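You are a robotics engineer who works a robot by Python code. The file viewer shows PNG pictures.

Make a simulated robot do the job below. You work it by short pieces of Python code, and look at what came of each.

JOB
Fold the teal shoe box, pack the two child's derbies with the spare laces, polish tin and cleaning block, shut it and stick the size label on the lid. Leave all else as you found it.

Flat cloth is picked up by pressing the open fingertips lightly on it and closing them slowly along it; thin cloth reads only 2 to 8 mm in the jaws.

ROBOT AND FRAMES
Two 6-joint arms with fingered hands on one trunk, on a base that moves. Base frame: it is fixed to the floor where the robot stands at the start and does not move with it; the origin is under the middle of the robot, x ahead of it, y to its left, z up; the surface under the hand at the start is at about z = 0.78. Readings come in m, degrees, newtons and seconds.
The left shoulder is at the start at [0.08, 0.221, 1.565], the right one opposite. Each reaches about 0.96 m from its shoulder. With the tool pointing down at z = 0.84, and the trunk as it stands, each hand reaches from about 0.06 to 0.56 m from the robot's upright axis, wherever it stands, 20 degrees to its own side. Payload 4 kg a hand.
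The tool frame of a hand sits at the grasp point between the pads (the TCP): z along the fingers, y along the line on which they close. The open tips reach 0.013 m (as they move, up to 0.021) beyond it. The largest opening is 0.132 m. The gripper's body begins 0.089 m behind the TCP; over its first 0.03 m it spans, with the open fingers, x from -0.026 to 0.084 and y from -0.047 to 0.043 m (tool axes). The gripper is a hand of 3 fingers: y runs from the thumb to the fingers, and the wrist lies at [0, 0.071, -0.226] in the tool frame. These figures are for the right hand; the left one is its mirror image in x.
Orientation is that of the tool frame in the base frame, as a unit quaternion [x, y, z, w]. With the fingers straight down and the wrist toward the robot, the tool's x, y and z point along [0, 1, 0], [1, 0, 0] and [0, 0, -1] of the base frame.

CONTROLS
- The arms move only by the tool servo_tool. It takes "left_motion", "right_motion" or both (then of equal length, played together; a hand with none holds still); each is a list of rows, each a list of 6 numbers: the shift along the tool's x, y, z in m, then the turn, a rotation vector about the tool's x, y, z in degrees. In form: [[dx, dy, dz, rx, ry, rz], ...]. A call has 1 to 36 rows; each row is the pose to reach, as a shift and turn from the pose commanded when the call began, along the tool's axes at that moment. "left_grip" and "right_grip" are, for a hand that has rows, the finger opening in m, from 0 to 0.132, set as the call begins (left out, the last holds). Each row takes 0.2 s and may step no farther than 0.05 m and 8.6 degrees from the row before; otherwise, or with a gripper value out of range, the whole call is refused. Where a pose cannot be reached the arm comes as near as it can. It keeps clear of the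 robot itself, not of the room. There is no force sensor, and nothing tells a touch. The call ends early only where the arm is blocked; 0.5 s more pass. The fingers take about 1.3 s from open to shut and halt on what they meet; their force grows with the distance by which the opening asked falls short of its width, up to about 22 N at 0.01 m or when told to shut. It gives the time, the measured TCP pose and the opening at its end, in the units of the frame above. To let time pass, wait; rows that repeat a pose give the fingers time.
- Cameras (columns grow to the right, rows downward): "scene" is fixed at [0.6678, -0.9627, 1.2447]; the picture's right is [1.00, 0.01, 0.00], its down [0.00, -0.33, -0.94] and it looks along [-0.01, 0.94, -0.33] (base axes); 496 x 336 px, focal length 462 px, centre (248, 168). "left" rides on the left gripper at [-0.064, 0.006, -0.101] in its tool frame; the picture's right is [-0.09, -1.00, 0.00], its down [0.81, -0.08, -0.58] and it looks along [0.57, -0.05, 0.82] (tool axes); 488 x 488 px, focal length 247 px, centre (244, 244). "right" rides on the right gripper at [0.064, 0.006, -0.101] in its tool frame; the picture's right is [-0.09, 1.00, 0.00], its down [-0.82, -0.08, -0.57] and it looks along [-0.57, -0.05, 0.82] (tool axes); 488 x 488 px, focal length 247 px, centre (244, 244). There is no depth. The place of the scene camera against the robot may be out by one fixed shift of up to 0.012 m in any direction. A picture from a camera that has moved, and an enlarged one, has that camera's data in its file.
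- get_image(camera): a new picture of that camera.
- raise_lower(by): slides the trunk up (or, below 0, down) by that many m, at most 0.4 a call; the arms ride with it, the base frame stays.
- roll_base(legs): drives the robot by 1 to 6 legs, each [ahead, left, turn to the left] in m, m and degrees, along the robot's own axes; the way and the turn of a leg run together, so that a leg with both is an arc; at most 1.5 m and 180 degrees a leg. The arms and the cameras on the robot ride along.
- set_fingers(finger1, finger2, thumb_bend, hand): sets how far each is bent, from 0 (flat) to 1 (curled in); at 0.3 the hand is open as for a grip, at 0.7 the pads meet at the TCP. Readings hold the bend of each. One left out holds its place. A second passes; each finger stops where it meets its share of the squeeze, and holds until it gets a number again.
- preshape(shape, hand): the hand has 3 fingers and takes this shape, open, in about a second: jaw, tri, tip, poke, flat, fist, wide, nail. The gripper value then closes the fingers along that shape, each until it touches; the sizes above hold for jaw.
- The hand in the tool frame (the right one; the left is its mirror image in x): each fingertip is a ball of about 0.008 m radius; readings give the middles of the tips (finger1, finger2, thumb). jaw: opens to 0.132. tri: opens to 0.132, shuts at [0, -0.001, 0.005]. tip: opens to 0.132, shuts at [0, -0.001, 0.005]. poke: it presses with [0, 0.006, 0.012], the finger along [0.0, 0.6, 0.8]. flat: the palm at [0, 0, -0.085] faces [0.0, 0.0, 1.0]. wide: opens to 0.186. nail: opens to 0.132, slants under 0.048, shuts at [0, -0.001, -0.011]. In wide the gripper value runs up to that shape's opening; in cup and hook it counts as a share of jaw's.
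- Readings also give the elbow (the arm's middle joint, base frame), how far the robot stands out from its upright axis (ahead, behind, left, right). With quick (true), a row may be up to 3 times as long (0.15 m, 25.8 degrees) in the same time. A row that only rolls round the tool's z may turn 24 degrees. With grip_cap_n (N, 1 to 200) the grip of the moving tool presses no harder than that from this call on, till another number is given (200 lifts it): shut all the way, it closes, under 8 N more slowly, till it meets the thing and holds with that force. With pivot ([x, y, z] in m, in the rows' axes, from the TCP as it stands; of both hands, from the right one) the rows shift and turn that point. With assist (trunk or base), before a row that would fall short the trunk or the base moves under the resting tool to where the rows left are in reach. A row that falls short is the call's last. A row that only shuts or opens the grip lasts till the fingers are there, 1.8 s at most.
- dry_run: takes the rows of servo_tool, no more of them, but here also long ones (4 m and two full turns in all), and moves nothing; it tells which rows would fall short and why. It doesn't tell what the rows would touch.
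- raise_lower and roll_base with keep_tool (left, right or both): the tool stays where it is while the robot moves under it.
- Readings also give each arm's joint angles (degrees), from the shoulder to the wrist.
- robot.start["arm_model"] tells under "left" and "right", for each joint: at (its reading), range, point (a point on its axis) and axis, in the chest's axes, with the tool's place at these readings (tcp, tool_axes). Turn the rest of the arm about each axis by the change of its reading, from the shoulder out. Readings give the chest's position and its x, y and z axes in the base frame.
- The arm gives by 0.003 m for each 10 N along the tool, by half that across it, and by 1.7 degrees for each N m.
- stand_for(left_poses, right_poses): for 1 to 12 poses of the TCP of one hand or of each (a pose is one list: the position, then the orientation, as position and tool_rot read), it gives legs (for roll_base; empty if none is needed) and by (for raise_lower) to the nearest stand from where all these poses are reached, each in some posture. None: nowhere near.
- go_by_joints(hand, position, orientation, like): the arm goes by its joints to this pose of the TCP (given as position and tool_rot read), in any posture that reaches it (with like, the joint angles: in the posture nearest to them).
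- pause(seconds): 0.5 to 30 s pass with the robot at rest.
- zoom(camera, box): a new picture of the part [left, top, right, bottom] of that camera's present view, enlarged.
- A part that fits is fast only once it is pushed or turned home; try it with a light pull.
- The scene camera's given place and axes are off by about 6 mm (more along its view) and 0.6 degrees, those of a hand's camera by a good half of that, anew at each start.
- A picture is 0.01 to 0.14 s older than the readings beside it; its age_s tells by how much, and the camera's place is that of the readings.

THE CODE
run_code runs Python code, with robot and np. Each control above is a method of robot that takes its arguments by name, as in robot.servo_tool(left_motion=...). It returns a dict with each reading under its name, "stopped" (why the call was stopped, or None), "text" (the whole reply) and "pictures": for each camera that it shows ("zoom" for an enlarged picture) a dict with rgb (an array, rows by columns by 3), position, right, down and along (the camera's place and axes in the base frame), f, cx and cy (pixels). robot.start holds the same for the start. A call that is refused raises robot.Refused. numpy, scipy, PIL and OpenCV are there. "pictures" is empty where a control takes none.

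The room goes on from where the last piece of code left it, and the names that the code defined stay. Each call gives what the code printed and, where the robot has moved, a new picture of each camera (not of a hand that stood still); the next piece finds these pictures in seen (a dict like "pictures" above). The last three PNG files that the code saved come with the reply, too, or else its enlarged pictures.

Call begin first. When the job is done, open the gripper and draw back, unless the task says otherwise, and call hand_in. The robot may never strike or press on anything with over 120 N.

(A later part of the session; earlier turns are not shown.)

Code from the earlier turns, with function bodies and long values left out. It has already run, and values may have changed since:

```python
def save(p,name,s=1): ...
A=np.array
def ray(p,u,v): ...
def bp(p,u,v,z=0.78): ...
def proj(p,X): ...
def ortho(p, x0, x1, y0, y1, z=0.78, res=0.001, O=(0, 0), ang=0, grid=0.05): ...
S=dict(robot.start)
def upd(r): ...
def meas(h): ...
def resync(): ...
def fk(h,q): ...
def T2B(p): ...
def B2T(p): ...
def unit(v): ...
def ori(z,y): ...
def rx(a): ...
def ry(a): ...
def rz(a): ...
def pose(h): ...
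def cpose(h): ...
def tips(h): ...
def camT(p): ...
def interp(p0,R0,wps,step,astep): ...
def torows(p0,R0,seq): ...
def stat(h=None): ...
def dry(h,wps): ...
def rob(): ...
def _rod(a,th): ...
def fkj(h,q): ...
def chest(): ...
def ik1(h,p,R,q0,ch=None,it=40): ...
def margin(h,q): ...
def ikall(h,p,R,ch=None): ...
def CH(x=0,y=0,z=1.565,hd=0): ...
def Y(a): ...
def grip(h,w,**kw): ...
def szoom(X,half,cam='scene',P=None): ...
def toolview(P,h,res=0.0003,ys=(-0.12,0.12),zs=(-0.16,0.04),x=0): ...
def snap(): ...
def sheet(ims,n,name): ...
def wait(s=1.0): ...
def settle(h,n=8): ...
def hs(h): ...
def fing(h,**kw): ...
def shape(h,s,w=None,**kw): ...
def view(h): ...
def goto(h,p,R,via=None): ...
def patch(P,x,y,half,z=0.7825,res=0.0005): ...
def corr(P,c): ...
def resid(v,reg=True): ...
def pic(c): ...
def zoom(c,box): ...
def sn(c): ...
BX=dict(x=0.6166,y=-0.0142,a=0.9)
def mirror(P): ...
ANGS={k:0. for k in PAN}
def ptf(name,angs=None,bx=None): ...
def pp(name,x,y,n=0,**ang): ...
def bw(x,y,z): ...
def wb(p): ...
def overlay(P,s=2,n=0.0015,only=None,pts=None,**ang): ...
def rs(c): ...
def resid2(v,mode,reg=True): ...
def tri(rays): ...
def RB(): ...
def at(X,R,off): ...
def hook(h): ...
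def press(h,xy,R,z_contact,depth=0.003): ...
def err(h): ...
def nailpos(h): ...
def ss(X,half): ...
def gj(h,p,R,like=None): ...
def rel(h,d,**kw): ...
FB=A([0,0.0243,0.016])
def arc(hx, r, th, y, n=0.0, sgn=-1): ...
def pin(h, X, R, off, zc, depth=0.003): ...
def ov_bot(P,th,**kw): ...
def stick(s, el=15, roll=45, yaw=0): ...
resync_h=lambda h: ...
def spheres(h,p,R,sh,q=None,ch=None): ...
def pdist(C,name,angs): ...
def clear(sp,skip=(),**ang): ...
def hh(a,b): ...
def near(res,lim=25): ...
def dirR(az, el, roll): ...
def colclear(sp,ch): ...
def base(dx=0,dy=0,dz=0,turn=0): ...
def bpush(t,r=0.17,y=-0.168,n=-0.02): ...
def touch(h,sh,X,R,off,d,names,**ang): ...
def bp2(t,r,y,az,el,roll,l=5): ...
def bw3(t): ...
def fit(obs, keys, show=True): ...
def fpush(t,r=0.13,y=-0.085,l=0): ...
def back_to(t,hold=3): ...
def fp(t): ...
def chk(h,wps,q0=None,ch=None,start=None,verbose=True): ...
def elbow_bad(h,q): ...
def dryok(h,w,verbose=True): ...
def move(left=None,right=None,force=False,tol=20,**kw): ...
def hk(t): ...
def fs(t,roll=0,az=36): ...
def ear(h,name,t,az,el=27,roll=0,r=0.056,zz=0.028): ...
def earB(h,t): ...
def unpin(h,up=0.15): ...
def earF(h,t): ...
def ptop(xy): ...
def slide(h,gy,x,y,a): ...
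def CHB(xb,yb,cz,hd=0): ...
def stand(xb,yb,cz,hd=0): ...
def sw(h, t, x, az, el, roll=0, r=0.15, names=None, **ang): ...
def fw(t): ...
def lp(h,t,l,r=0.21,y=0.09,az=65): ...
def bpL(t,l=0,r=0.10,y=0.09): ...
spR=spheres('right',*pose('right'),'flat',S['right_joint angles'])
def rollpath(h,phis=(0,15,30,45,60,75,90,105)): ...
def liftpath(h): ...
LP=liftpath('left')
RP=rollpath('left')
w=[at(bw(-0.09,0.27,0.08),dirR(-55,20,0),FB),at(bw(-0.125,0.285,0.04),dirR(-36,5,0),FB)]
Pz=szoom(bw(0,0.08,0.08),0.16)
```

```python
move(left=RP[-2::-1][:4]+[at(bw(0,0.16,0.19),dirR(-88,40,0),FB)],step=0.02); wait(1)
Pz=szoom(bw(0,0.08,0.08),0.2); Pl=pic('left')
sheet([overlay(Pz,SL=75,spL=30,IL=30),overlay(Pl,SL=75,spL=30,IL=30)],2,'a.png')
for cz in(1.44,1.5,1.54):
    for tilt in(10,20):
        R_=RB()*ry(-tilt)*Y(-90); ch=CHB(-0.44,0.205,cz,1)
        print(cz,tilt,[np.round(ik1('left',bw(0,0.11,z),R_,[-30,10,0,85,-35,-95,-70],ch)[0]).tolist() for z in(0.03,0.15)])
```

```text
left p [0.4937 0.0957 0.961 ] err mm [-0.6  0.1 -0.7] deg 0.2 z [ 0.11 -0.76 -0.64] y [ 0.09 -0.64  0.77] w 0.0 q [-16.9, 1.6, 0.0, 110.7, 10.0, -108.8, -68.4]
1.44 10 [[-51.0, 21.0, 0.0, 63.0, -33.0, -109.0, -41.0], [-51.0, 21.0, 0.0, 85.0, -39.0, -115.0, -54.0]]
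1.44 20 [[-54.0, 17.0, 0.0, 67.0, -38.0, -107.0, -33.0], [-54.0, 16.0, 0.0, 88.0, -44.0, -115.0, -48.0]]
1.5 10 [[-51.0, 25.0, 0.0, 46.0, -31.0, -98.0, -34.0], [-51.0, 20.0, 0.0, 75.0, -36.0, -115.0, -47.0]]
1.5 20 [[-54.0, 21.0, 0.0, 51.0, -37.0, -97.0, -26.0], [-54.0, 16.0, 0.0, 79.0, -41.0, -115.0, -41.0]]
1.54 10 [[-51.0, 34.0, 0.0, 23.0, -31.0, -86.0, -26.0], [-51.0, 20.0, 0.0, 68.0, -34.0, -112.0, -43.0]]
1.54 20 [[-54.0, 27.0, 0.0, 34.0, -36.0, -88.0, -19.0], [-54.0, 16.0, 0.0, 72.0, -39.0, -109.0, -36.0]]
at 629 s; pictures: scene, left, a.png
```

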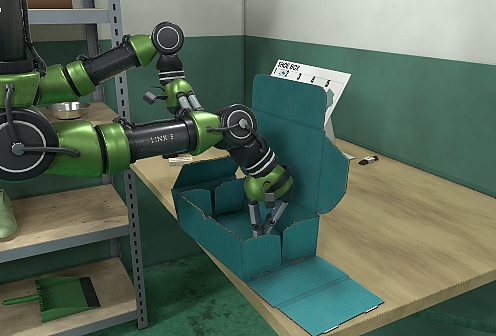

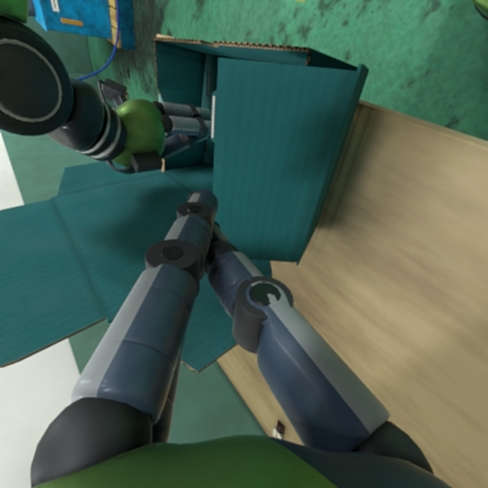

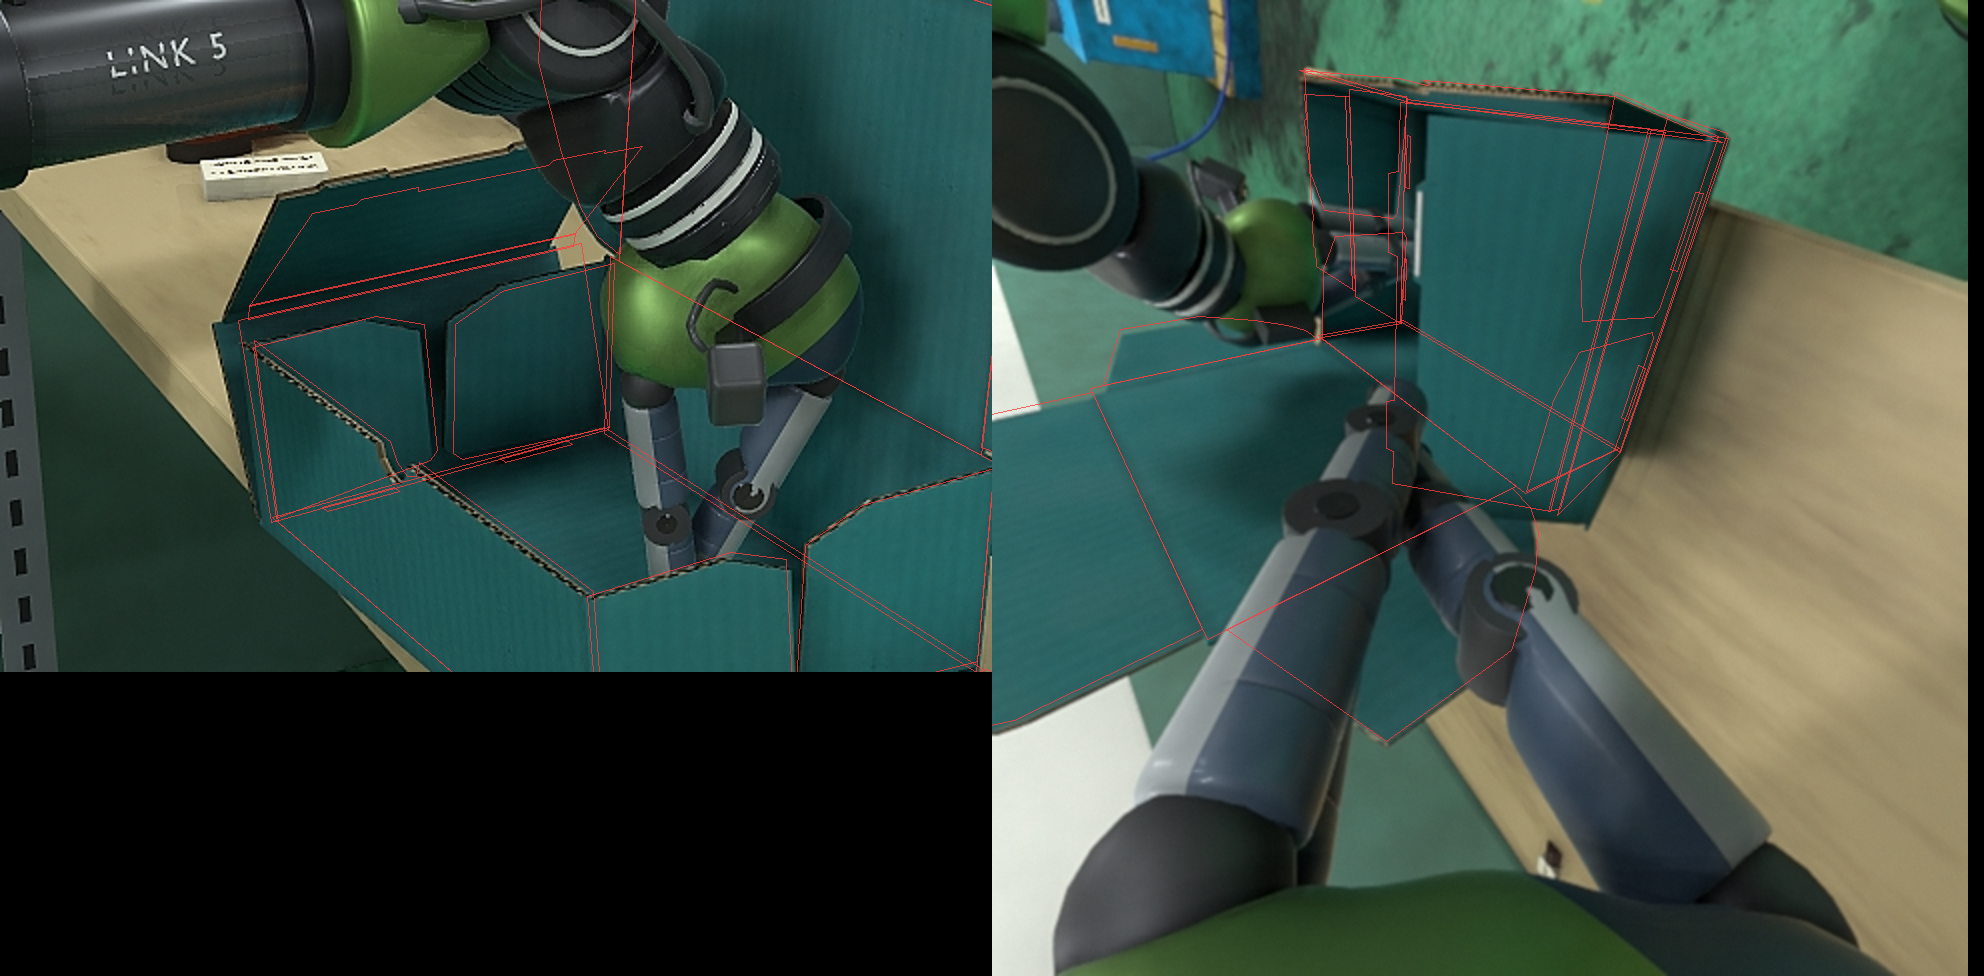

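```python
ANGS.update(SL=63,spL=35,IL=35)
def straddle(h,S_,phi,w=None,r=0.06,tilt=15,x=0.0):
    s=1 if h=='left' else -1; n_='L' if s==1 else 'R'
    ang={'S'+n_:S_,'sp'+n_:phi/2,'I'+n_:phi/2}
    th=wb(pp('I'+n_,x,s*(0.219+r),-0.0095,**ang)); ut=s*th[1]
    if w is None: w=max(0.0,0.1368-ut-0.016)
    R_=RB()*ry(-tilt)*Y(90*s); a=w/2+0.008
    return at(bw(x,s*ut,th[2]),R_,A([0,-a,0.004])),w
SP=[straddle('left',*a) for a in((60,60,0.085),(66,68,0.085),(78,70,0.085),(90,72,0.085),(90,90,0.085),(90,105,0.072),(90,120,0.060),(90,132),(90,143),(90,153),(90,162),(90,171),(90,180))]
for (p_,R_),w_ in SP: print(wb(p_).round(3),round(w_,4))
Rst=SP[0][0][1]
w=[at(bw(-0.03,0.25,0.2),dirR(-60,50,60),FB),at(bw(-0.03,0.25,0.2),dirR(-20,65,100),FB),(bw(-0.02,0.2,0.19),Rst)]
chk('left',w+[s[0] for s in SP]); print([near(clear(spheres('left',*x,'flat')),25) for x in interp(*pose('left'),w,0.05,20)])
print([hh(spheres('left',*s[0],'half'),spR)[0] for s in SP]); print(near(clear(spheres('left',*SP[-1][0],'shut'),SL=90,spL=90,IL=90),25))
```

```text
[-0.001  0.198  0.143] 0.085
[-0.001  0.176  0.14 ] 0.085
[-0.001  0.147  0.135] 0.085
[-0.001  0.119  0.124] 0.085
[-0.001  0.113  0.105] 0.085
[-0.001  0.105  0.088] 0.072
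[-0.001  0.102  0.072] 0.06
[-0.001  0.103  0.06 ] 0.0511
[-0.001  0.107  0.05 ] 0.0441
[-0.001  0.111  0.043] 0.0363
[-0.001  0.115  0.037] 0.0283
[-0.001  0.119  0.033] 0.0195
[-0.001  0.124  0.03 ] 0.0103
left FAIL wp 0 at [0.4801 0.1088 0.966 ] q [ -15.   -0.    0.  113.   14. -115.  -53.] jump 6 
[{}, {}, {}, {}, {}, {}, {}, {}, {}, {}]
[113, 94, 67, 40, 37, 35, 40, 45, 53, 60, 66, 72, 77]
{'finger': (4, 'eBL'), 'tip': (-9, 'SL'), 'thumb': (-8, 'IL')}
at 629 s; pictures: none, as the robot has not moved
```

```python
w=[at(bw(-0.03,0.24,0.19),dirR(-60,20,0),FB),at(bw(-0.03,0.25,0.19),dirR(-20,25,45),FB),at(bw(-0.02,0.25,0.19),dirR(0,35,90),FB),(bw(-0.02,0.2,0.19),Rst)]
ok,q=chk('left',w+[s[0] for s in SP]); print([near(clear(spheres('left',*x,'flat')),25) for x in interp(*pose('left'),w,0.05,20)])
if ok:
    move(left=w); shape('left','jaw',0.085)
    move(left=[s[0] for s in SP[:5]],step=0.008)
    Pz=szoom(bw(0,0.08,0.08),0.16)
    sheet([overlay(Pz,SL=90,spL=45,IL=45),overlay(pic('left'),SL=90,spL=45,IL=45)],2,'a.png')
```

```text
left ok margin 10 [-36.   1.   0.  89.  29. -58. 112.]
[{}, {}, {}, {}, {}, {}, {}, {}, {}, {}, {}]
left p [0.4743 0.1053 0.9701] err mm [ 0.3 -0.3  0.1] deg 0.4 z [ 0.26  0.03 -0.97] y [-0.12  0.99  0.  ] w 0.0 q [-28.1, -4.8, 0.0, 122.6, 28.5, -85.8, 118.2]
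left [[-0.012, 0.0501, 0.0062], [0.0114, 0.0496, 0.005], [0.001, -0.0521, 0.0049]] [0.45, 0.44, 0.43] 0.0868
left p [0.4999 0.0201 0.885 ] err mm [-2.7 -0.8  0.2] deg 0.4 z [ 0.25  0.02 -0.97] y [-0.11  0.99 -0.01] w 0.0844 q [-38.1, 1.4, 0.0, 101.3, 25.3, -68.2, 119.5]
at 644 s; pictures: scene, left, a.png
```

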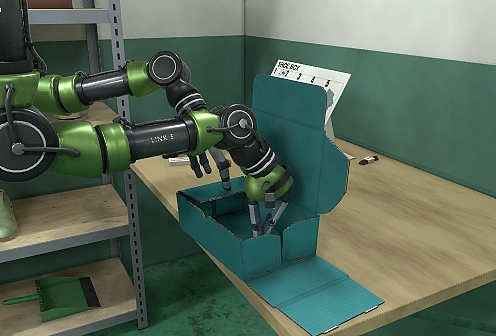

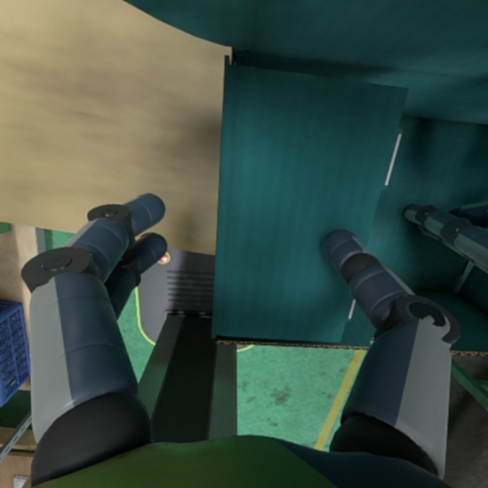

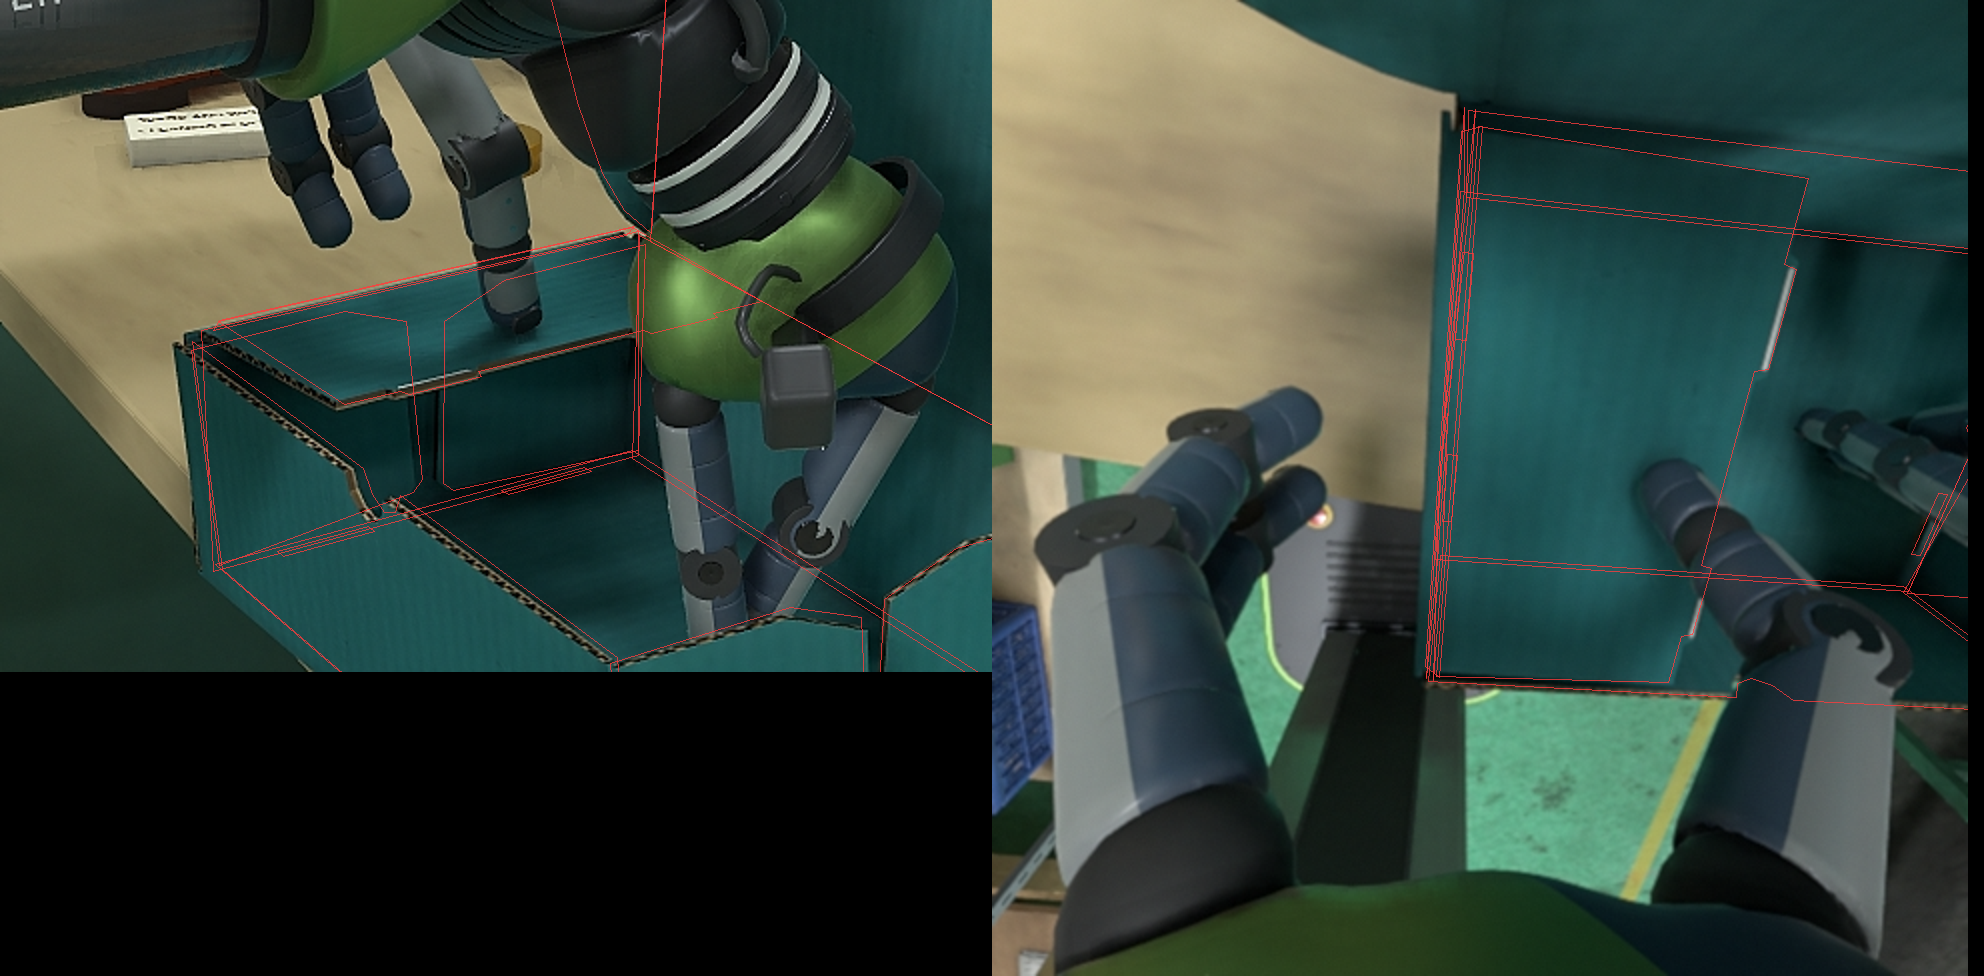

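```python
def step_straddle(h,phi,w=None,**kw):
    (p_,R_),w0=straddle(h,90,phi,w,**kw)
    s=1 if h=='left' else -1
    if w is None: p_=p_+RB().apply([0,s*0.0015,0]); w0+=0.003
    move(**{h:(p_,R_),('lg' if h=='left' else 'rg'):w0},step=0.006,track=True,quiet=True,force=True)
    print(phi,round(w0,3),S[h+'_width'],err(h).round(1))
for a in((105,0.075),(118,0.066),(128,),(138,),(146,),(153,)): step_straddle('left',*a)
Pz=szoom(bw(0,0.08,0.06),0.14)
sheet([overlay(Pz,SL=90,spL=76,IL=77),overlay(pic('left'),SL=90,spL=76,IL=77)],2,'a.png')
```

```text
105 0.075 0.0799 [-1.3 -0.3  0.3]
118 0.066 0.0622 [-3.  -1.7  0.3]
128 0.056 0.049 [-2.6  0.9  2.2]
138 0.051 0.05 [-0.8 -1.9  2.3]
146 0.045 0.0422 [-1.7 -1.8  0.9]
153 0.039 0.0373 [-1.6 -0.9  2.1]
at 650 s; pictures: scene, left, a.png
```

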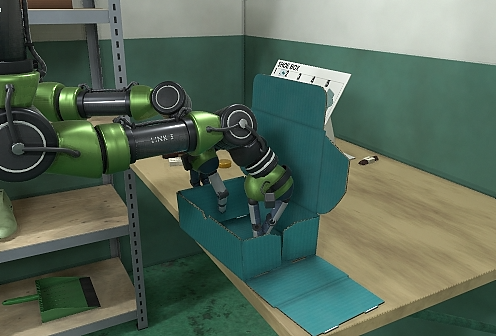

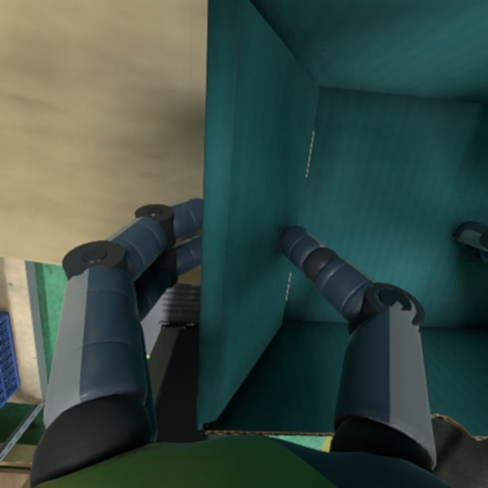

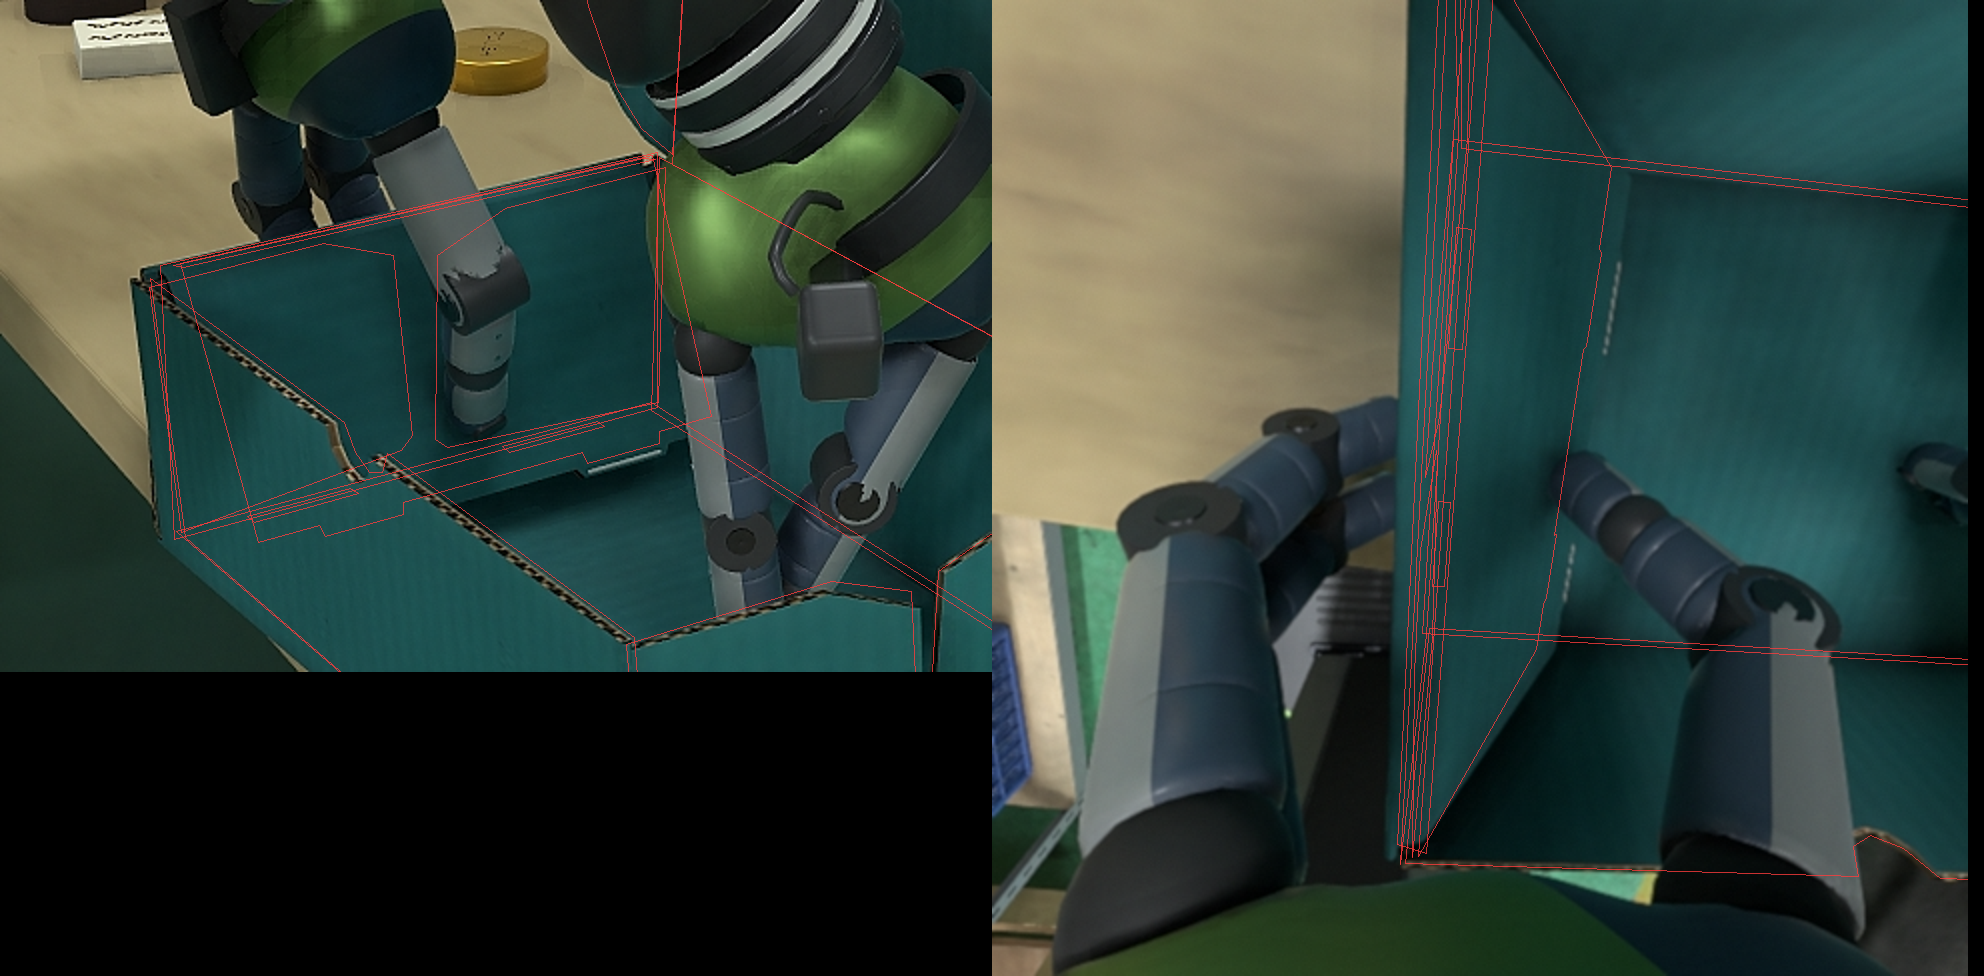

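```python
for a in((160,),(167,),(174,),(180,)): step_straddle('left',*a)
ims=[overlay(szoom(bw(0,0.1,0.04),0.12),only=[])]
grip('left',0.0); wait(2); hs('left'); print(err('left'))
ims.append(overlay(szoom(bw(0,0.1,0.04),0.12),only=[]))
sheet(ims,2,'a.png')
```

```text
160 0.033 0.0334 [-1.6 -1.1 -0.4]
167 0.027 0.0273 [-1.9 -1.6  1.5]
174 0.02 0.026 [-1.6 -4.6  3.1]
180 0.013 0.0254 [-0.2 -6.6  4.3]
left [[-0.012, 0.0159, 0.0041], [0.0124, 0.0161, 0.004], [-0.0002, -0.0207, 0.003]] [0.66, 0.66, 0.62] 0.025
[-0.2184 -6.272   4.2363]
at 656 s; pictures: scene, left, a.png
```

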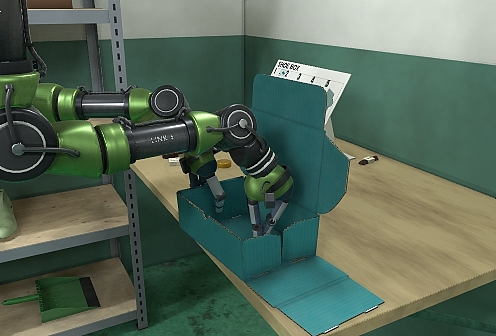

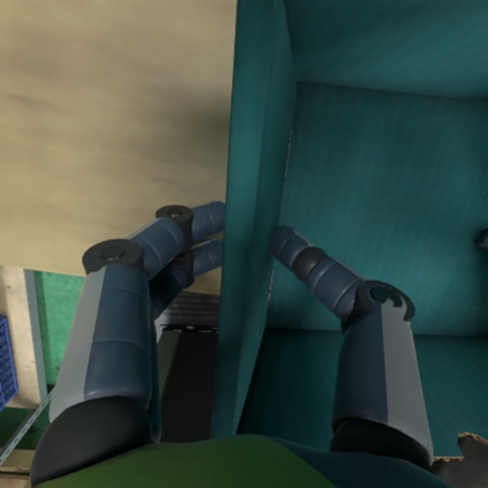

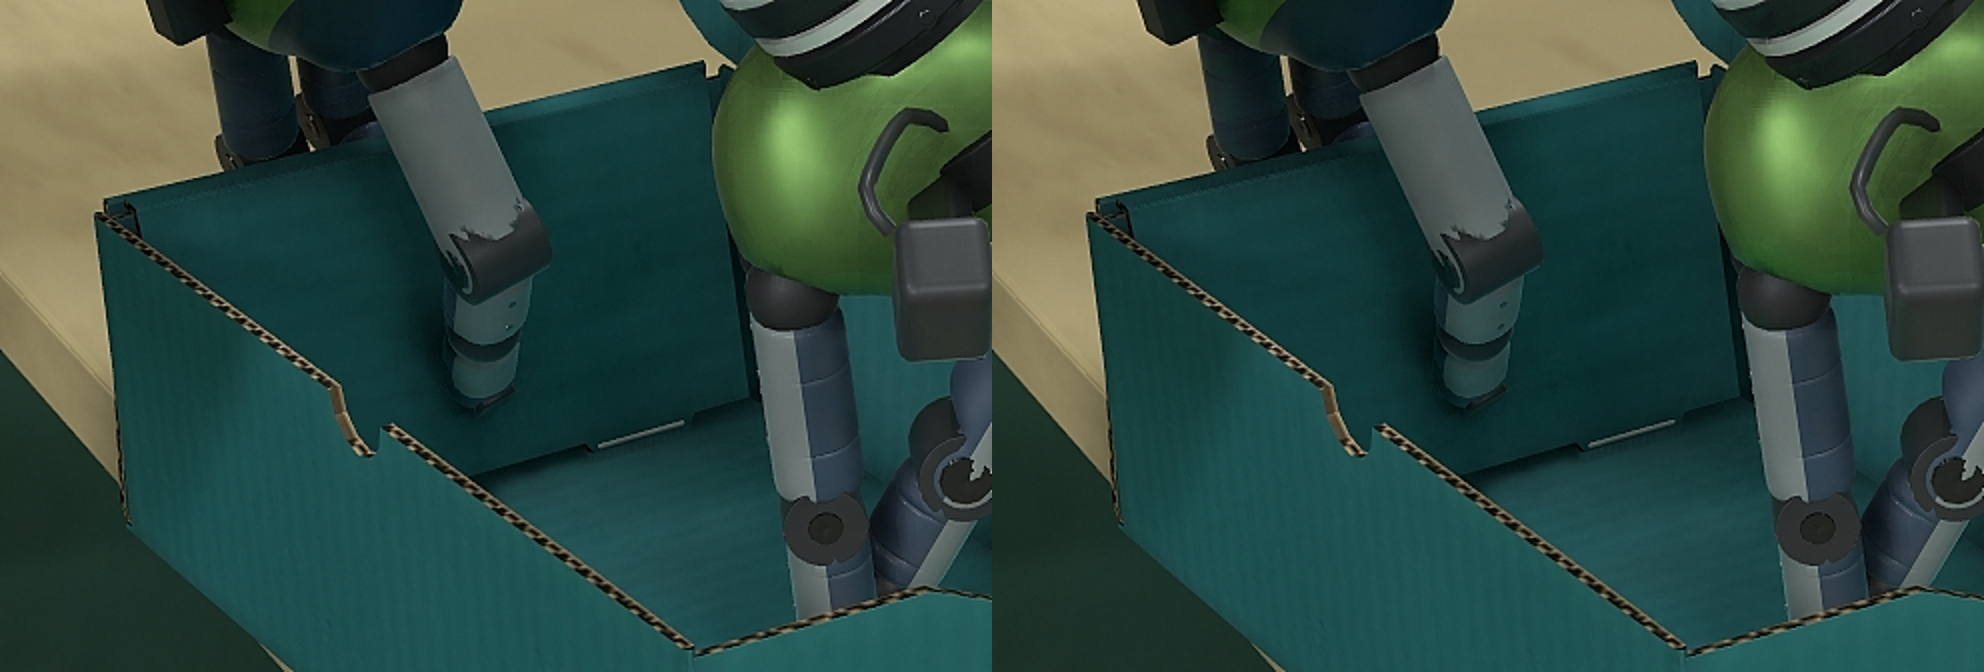

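```python
im1=overlay(szoom(bw(-0.078,0.123,0.08),0.022),SL=90,spL=84,IL=84,n=0)
im2=overlay(szoom(bw(0.043,0.11,0.005),0.035),SL=90,spL=84,IL=84,n=0)
im3=overlay(szoom(bw(0.078,0.123,0.08),0.022),only=[])
im4=overlay(zoom('left',[190,330,300,440]),only=[])
sheet([im1,im2,im3,im4],2,'a.png')
```

```text
at 656 s; pictures: a.png
```

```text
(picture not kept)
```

```python
def pinchpose(h,u,z,lean,x=0.0,tilt=15):
    s=1 if h=='left' else -1
    R_=RB()*rx(s*lean)*ry(-tilt)*Y(90*s)   # lean>0: fingertips point outward, hand leans over the box
    return at(bw(x,s*u,z),R_,A([0,0,0.004]))
print(pinchpose('left',0.118,0.02,8)[1].apply([0,0,1]))
move(left=(cpose('left')[0]+RB().apply([0,-0.006,0.002]),cpose('left')[1]),lg=0.04,track=True,step=0.004)
move(left=pinchpose('left',0.118,0.02,8),step=0.004,astep=3); wait(0.5)
print(wb(tips('left')))
grip('left',0.0); wait(1.5); hs('left'); print(err('left'))
ims=[overlay(szoom(bw(0.02,0.11,0.02),0.07),only=[])]
for u,l in((0.120,4),(0.122,0),(0.123,-4)):
    move(left=pinchpose('left',u,0.021,l),step=0.002,astep=1.5,track=True,quiet=True); print(l,S['left_width'],err('left').round(1))
ims.append(overlay(szoom(bw(0.02,0.11,0.02),0.07),only=[]))
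sheet(ims,2,'a.png')
```

```text
[ 0.2422  0.1625 -0.9565]
left p [0.4994 0.0261 0.8108] err mm [-2.4 -1.3 -1.6] deg 0.4 z [ 0.25  0.02 -0.97] y [-0.11  0.99 -0.  ] w 0.0397 q [-37.5, 0.9, 0.0, 89.7, 28.5, -57.7, 112.7]
left p [0.5034 0.0251 0.8051] err mm [ 1.4 -0.6  1.3] deg 0.4 z [ 0.24  0.16 -0.96] y [-0.12  0.98  0.13] w 0.041 q [-40.9, 4.1, 0.0, 85.9, 18.9, -60.1, 118.8]
[[ 0.0135  0.1452  0.0267]
 [-0.0104  0.1448  0.0213]
 [ 0.0019  0.0871  0.0176]]
left [[-0.0118, 0.0149, 0.0037], [0.0124, 0.0135, 0.0038], [-0.0005, -0.0193, 0.0014]] [0.67, 0.67, 0.61] 0.0248
[ 1.906   2.9634 -0.8261]
4 0.0243 [-1.2  1.9 -0.2]
0 0.0194 [-0.3  1.7  0.1]
-4 0.0146 [-0.7  3.3 -1.7]
at 665 s; pictures: scene, left, a.png
```

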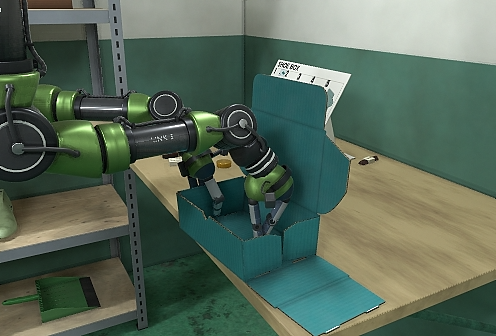

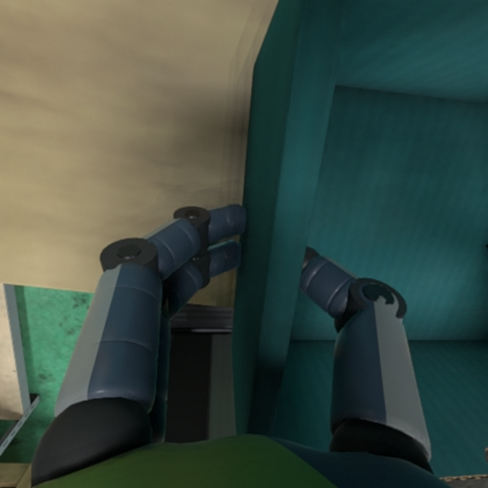

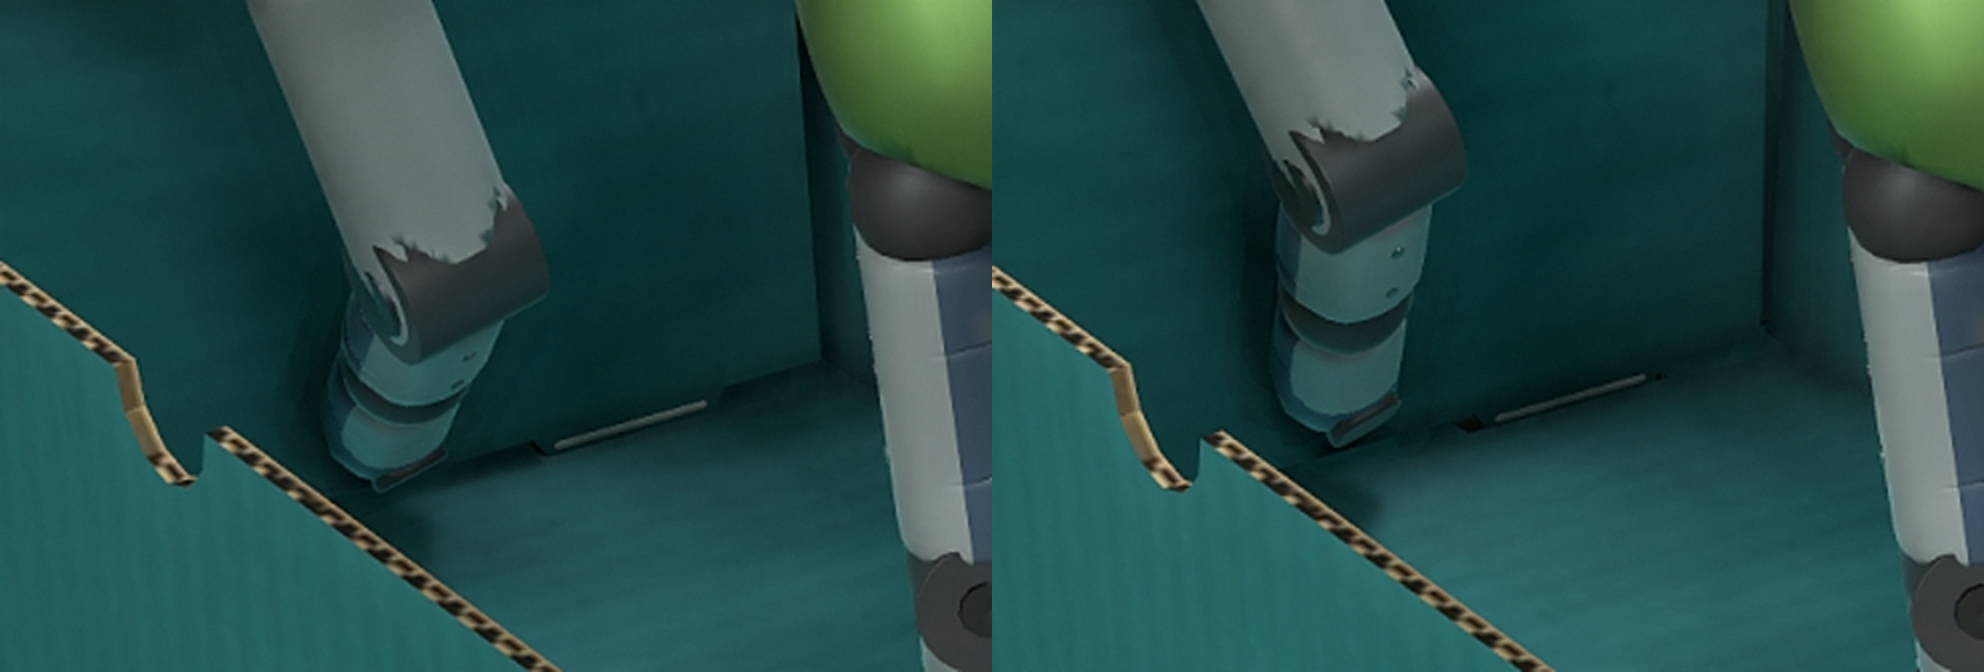

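```python
ims=[]
for u,l in((0.126,-7),(0.127,-10)):
    move(left=pinchpose('left',u,0.022,l),step=0.002,astep=1.5,track=True,quiet=True); wait(0.5); print(l,S['left_width'],err('left').round(1))
    ims.append(overlay(szoom(bw(0.03,0.11,0.01),0.045),only=[]))
sheet(ims,2,'a.png')
```

```text
-7 0.0121 [ 1.3  1.  -1.6]
-10 0.0108 [ 1.6  1.1 -1.1]
at 668 s; pictures: scene, left, a.png
```

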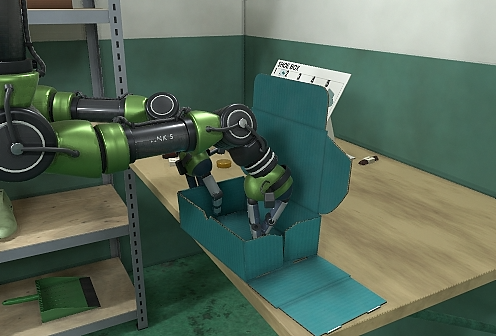

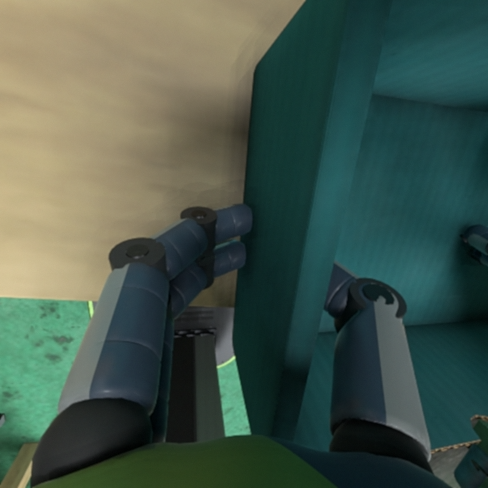

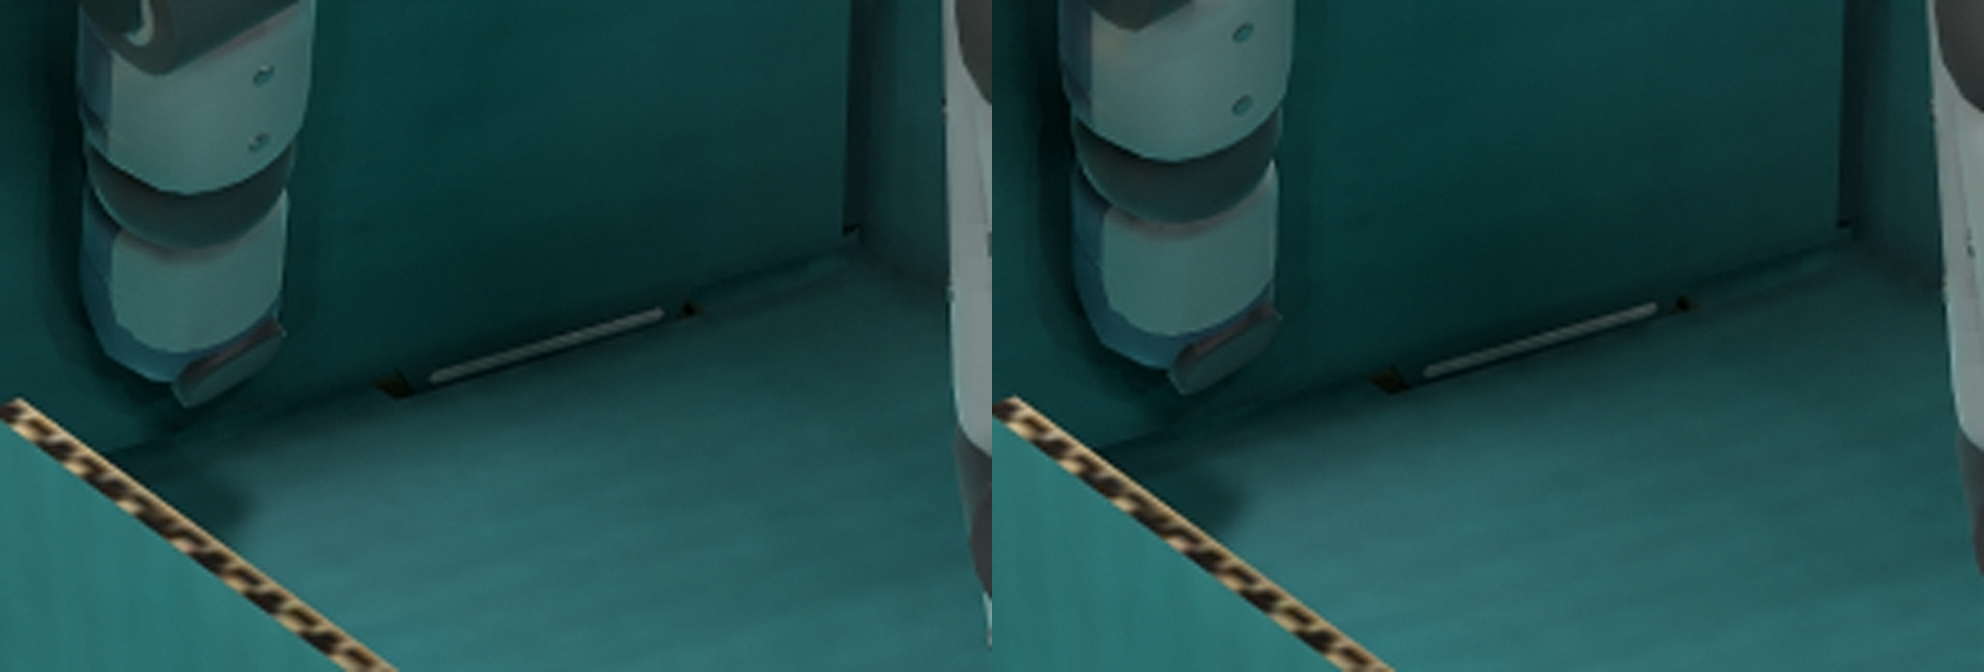

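```python
ims=[]
for u,l in((0.127,-4),(0.126,2),(0.126,6)):
    move(left=pinchpose('left',u,0.021,l),step=0.002,astep=2,track=True,quiet=True); print(l,S['left_width'],err('left').round(1))
wait(2)
ims.append(overlay(szoom(bw(0.03,0.11,0.01),0.045),only=[]))
move(left=pinchpose('left',0.125,0.023,0),step=0.002,astep=2,track=True,quiet=True,lg=0.02)
grip('left',0.04); wait(1.5)
ims.append(overlay(szoom(bw(0.03,0.11,0.01),0.045),only=[]))
sheet(ims,2,'a.png'); overlay(szoom(bw(0,0.08,0.05),0.14),only=[]).save('b.png')
```

```text
-4 0.0106 [ 1.4  0.9 -0.6]
2 0.01 [-0.4 -0.3  0. ]
6 0.01 [-0.1 -0.5  0.1]
at 678 s; pictures: scene, left, a.png, b.png
```

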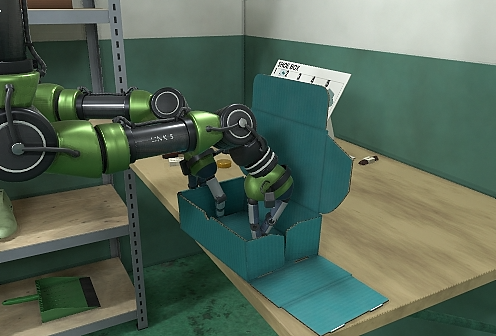

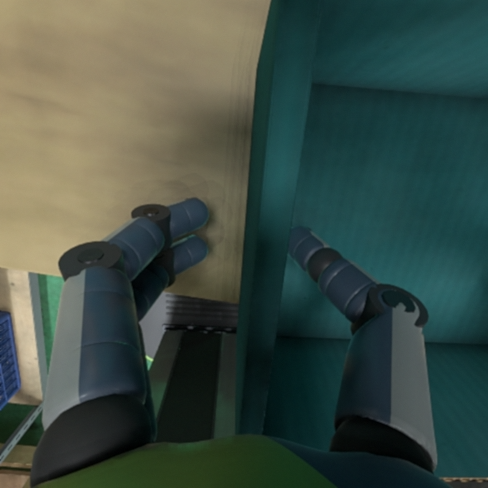

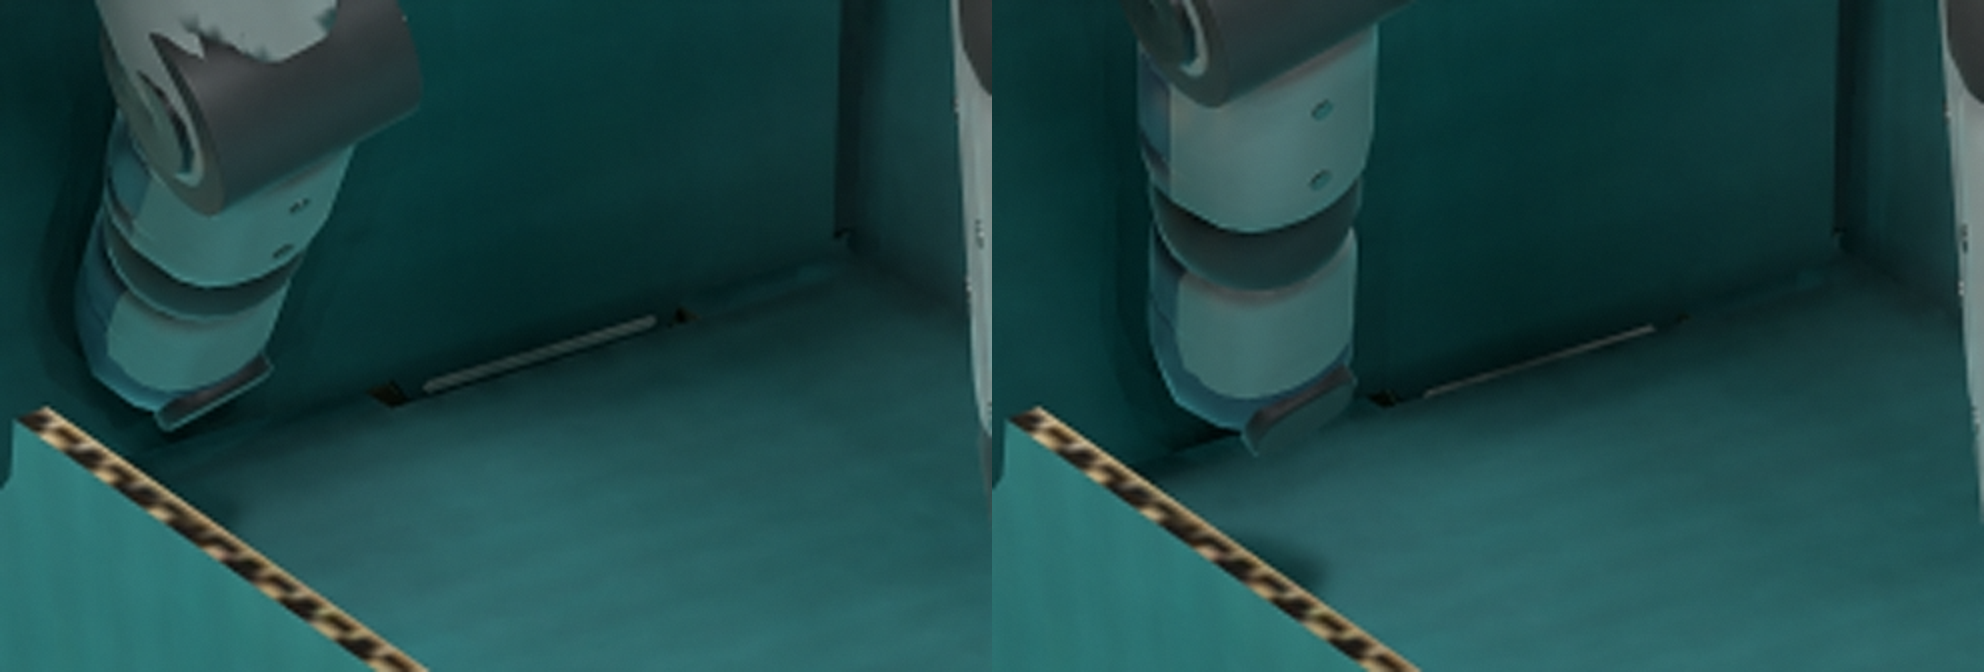

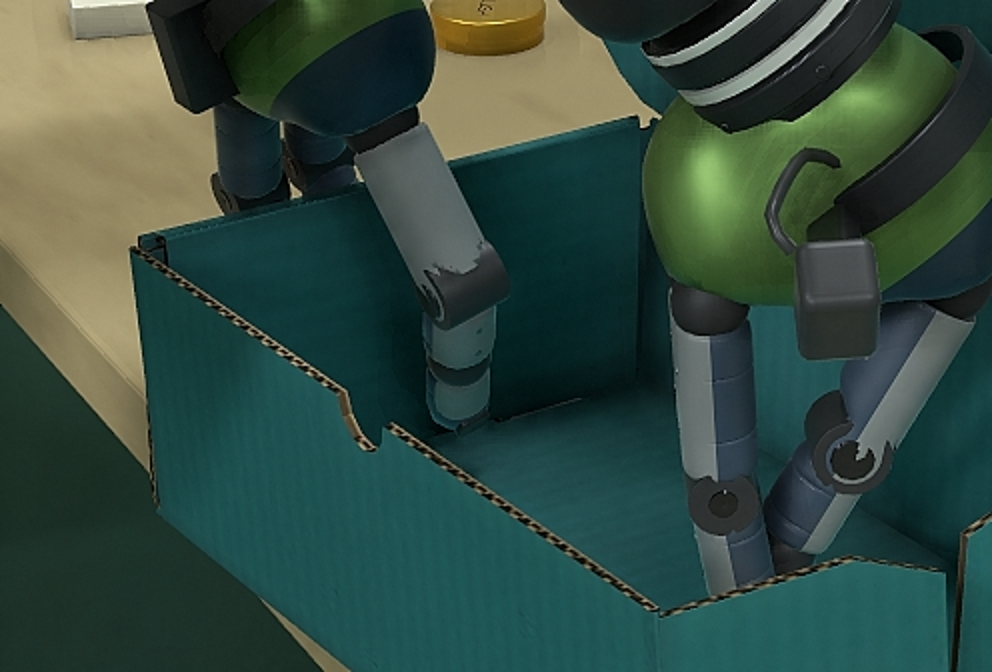

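```python
import inspect
print(BX,ANGS)
stat()
```

```text
{'x': np.float64(0.5162066610338226), 'y': np.float64(-0.09090341632810069), 'a': np.float64(6.418592765597465)} {'bot': 0.0, 'F': 85.5, 'B': 88, 'lid': -2, 'tuck': 0.0, 'eFL': 88, 'eBL': 88, 'SL': 63, 'spL': 35, 'IL': 35, 'fL': 0.0, 'slot0L': 0.0, 'slot1L': 0.0, 'eFR': 89, 'eBR': 96, 'SR': 0.0, 'spR': 0.0, 'IR': 0.0, 'fR': 6, 'slot0R': 0.0, 'slot1R': 0.0}
left p [0.5009 0.0343 0.8088] err mm [-0.3  1.1  1.9] deg 0.4 z [ 0.25  0.03 -0.97] y [-0.12  0.99  0.  ] w 0.04 q [-36.5, 0.6, 0.0, 89.5, 28.6, -57.7, 112.1]
right p [ 0.537  -0.1512  0.8075] err mm [ 0.7 -0.4  6.5] deg 0.5 z [-0.  0. -1.] y [-0.92  0.39  0.  ] w 0.0 q [2.0, -9.6, 0.0, 100.8, -21.4, -56.6, -145.4]
at 678 s; pictures: none, as the robot has not moved
```

```python
ANGS.update(SL=90,spL=90,IL=90)
p,R=cpose('left')
move(left=(p+A([0,0,0.04]),R),step=0.01,track=True,quiet=True)
move(left=(p+A([0,0,0.12]),R),step=0.02,quiet=True)
wait(2)
Ps=pic('scene');Pr=pic('right');Pl=pic('left')
save(overlay(Ps),'a.png');save(overlay(Pr),'b.png');save(overlay(Pl),'c.png')
stat()
```

```text
Traceback (most recent call last):
  File "code116", line 7, in <module>
    save(overlay(Ps),'a.png');save(overlay(Pr),'b.png');save(overlay(Pl),'c.png')
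    ~~~~^^^^^^^^^^^^^^^^^^^^^
  File "code1", line 8, in save
    im=Image.fromarray(p['rgb'])
                       ~^^^^^^^
TypeError: 'Image' object is not subscriptable
at 682 s; pictures: scene, left
```

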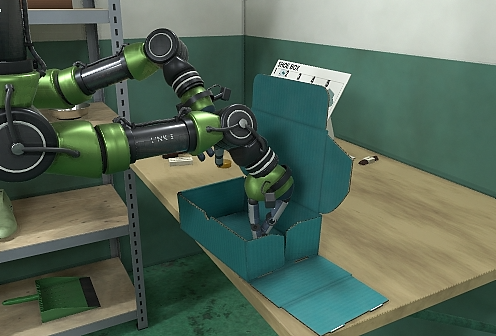

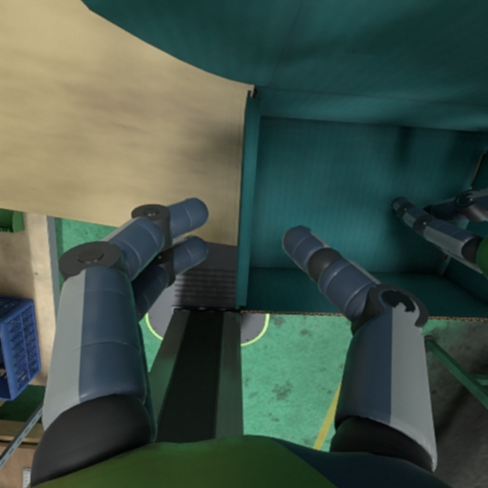

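```python
overlay(Ps).save('a.png');overlay(Pr).save('b.png');overlay(Pl).save('c.png')
stat()
```

```text
left p [0.501  0.0336 0.929 ] err mm [-0.2  0.4  2.1] deg 0.3 z [ 0.26  0.03 -0.96] y [-0.11  0.99 -0.  ] w 0.04 q [-36.5, 1.5, 0.0, 108.3, 25.1, -75.2, 121.0]
right p [ 0.5372 -0.1513  0.8073] err mm [ 0.9 -0.5  6.3] deg 0.6 z [-0.  0. -1.] y [-0.92  0.39  0.  ] w 0.0 q [2.1, -9.7, 0.0, 100.8, -21.1, -56.5, -145.6]
at 682 s; pictures: a.png, b.png, c.png
```

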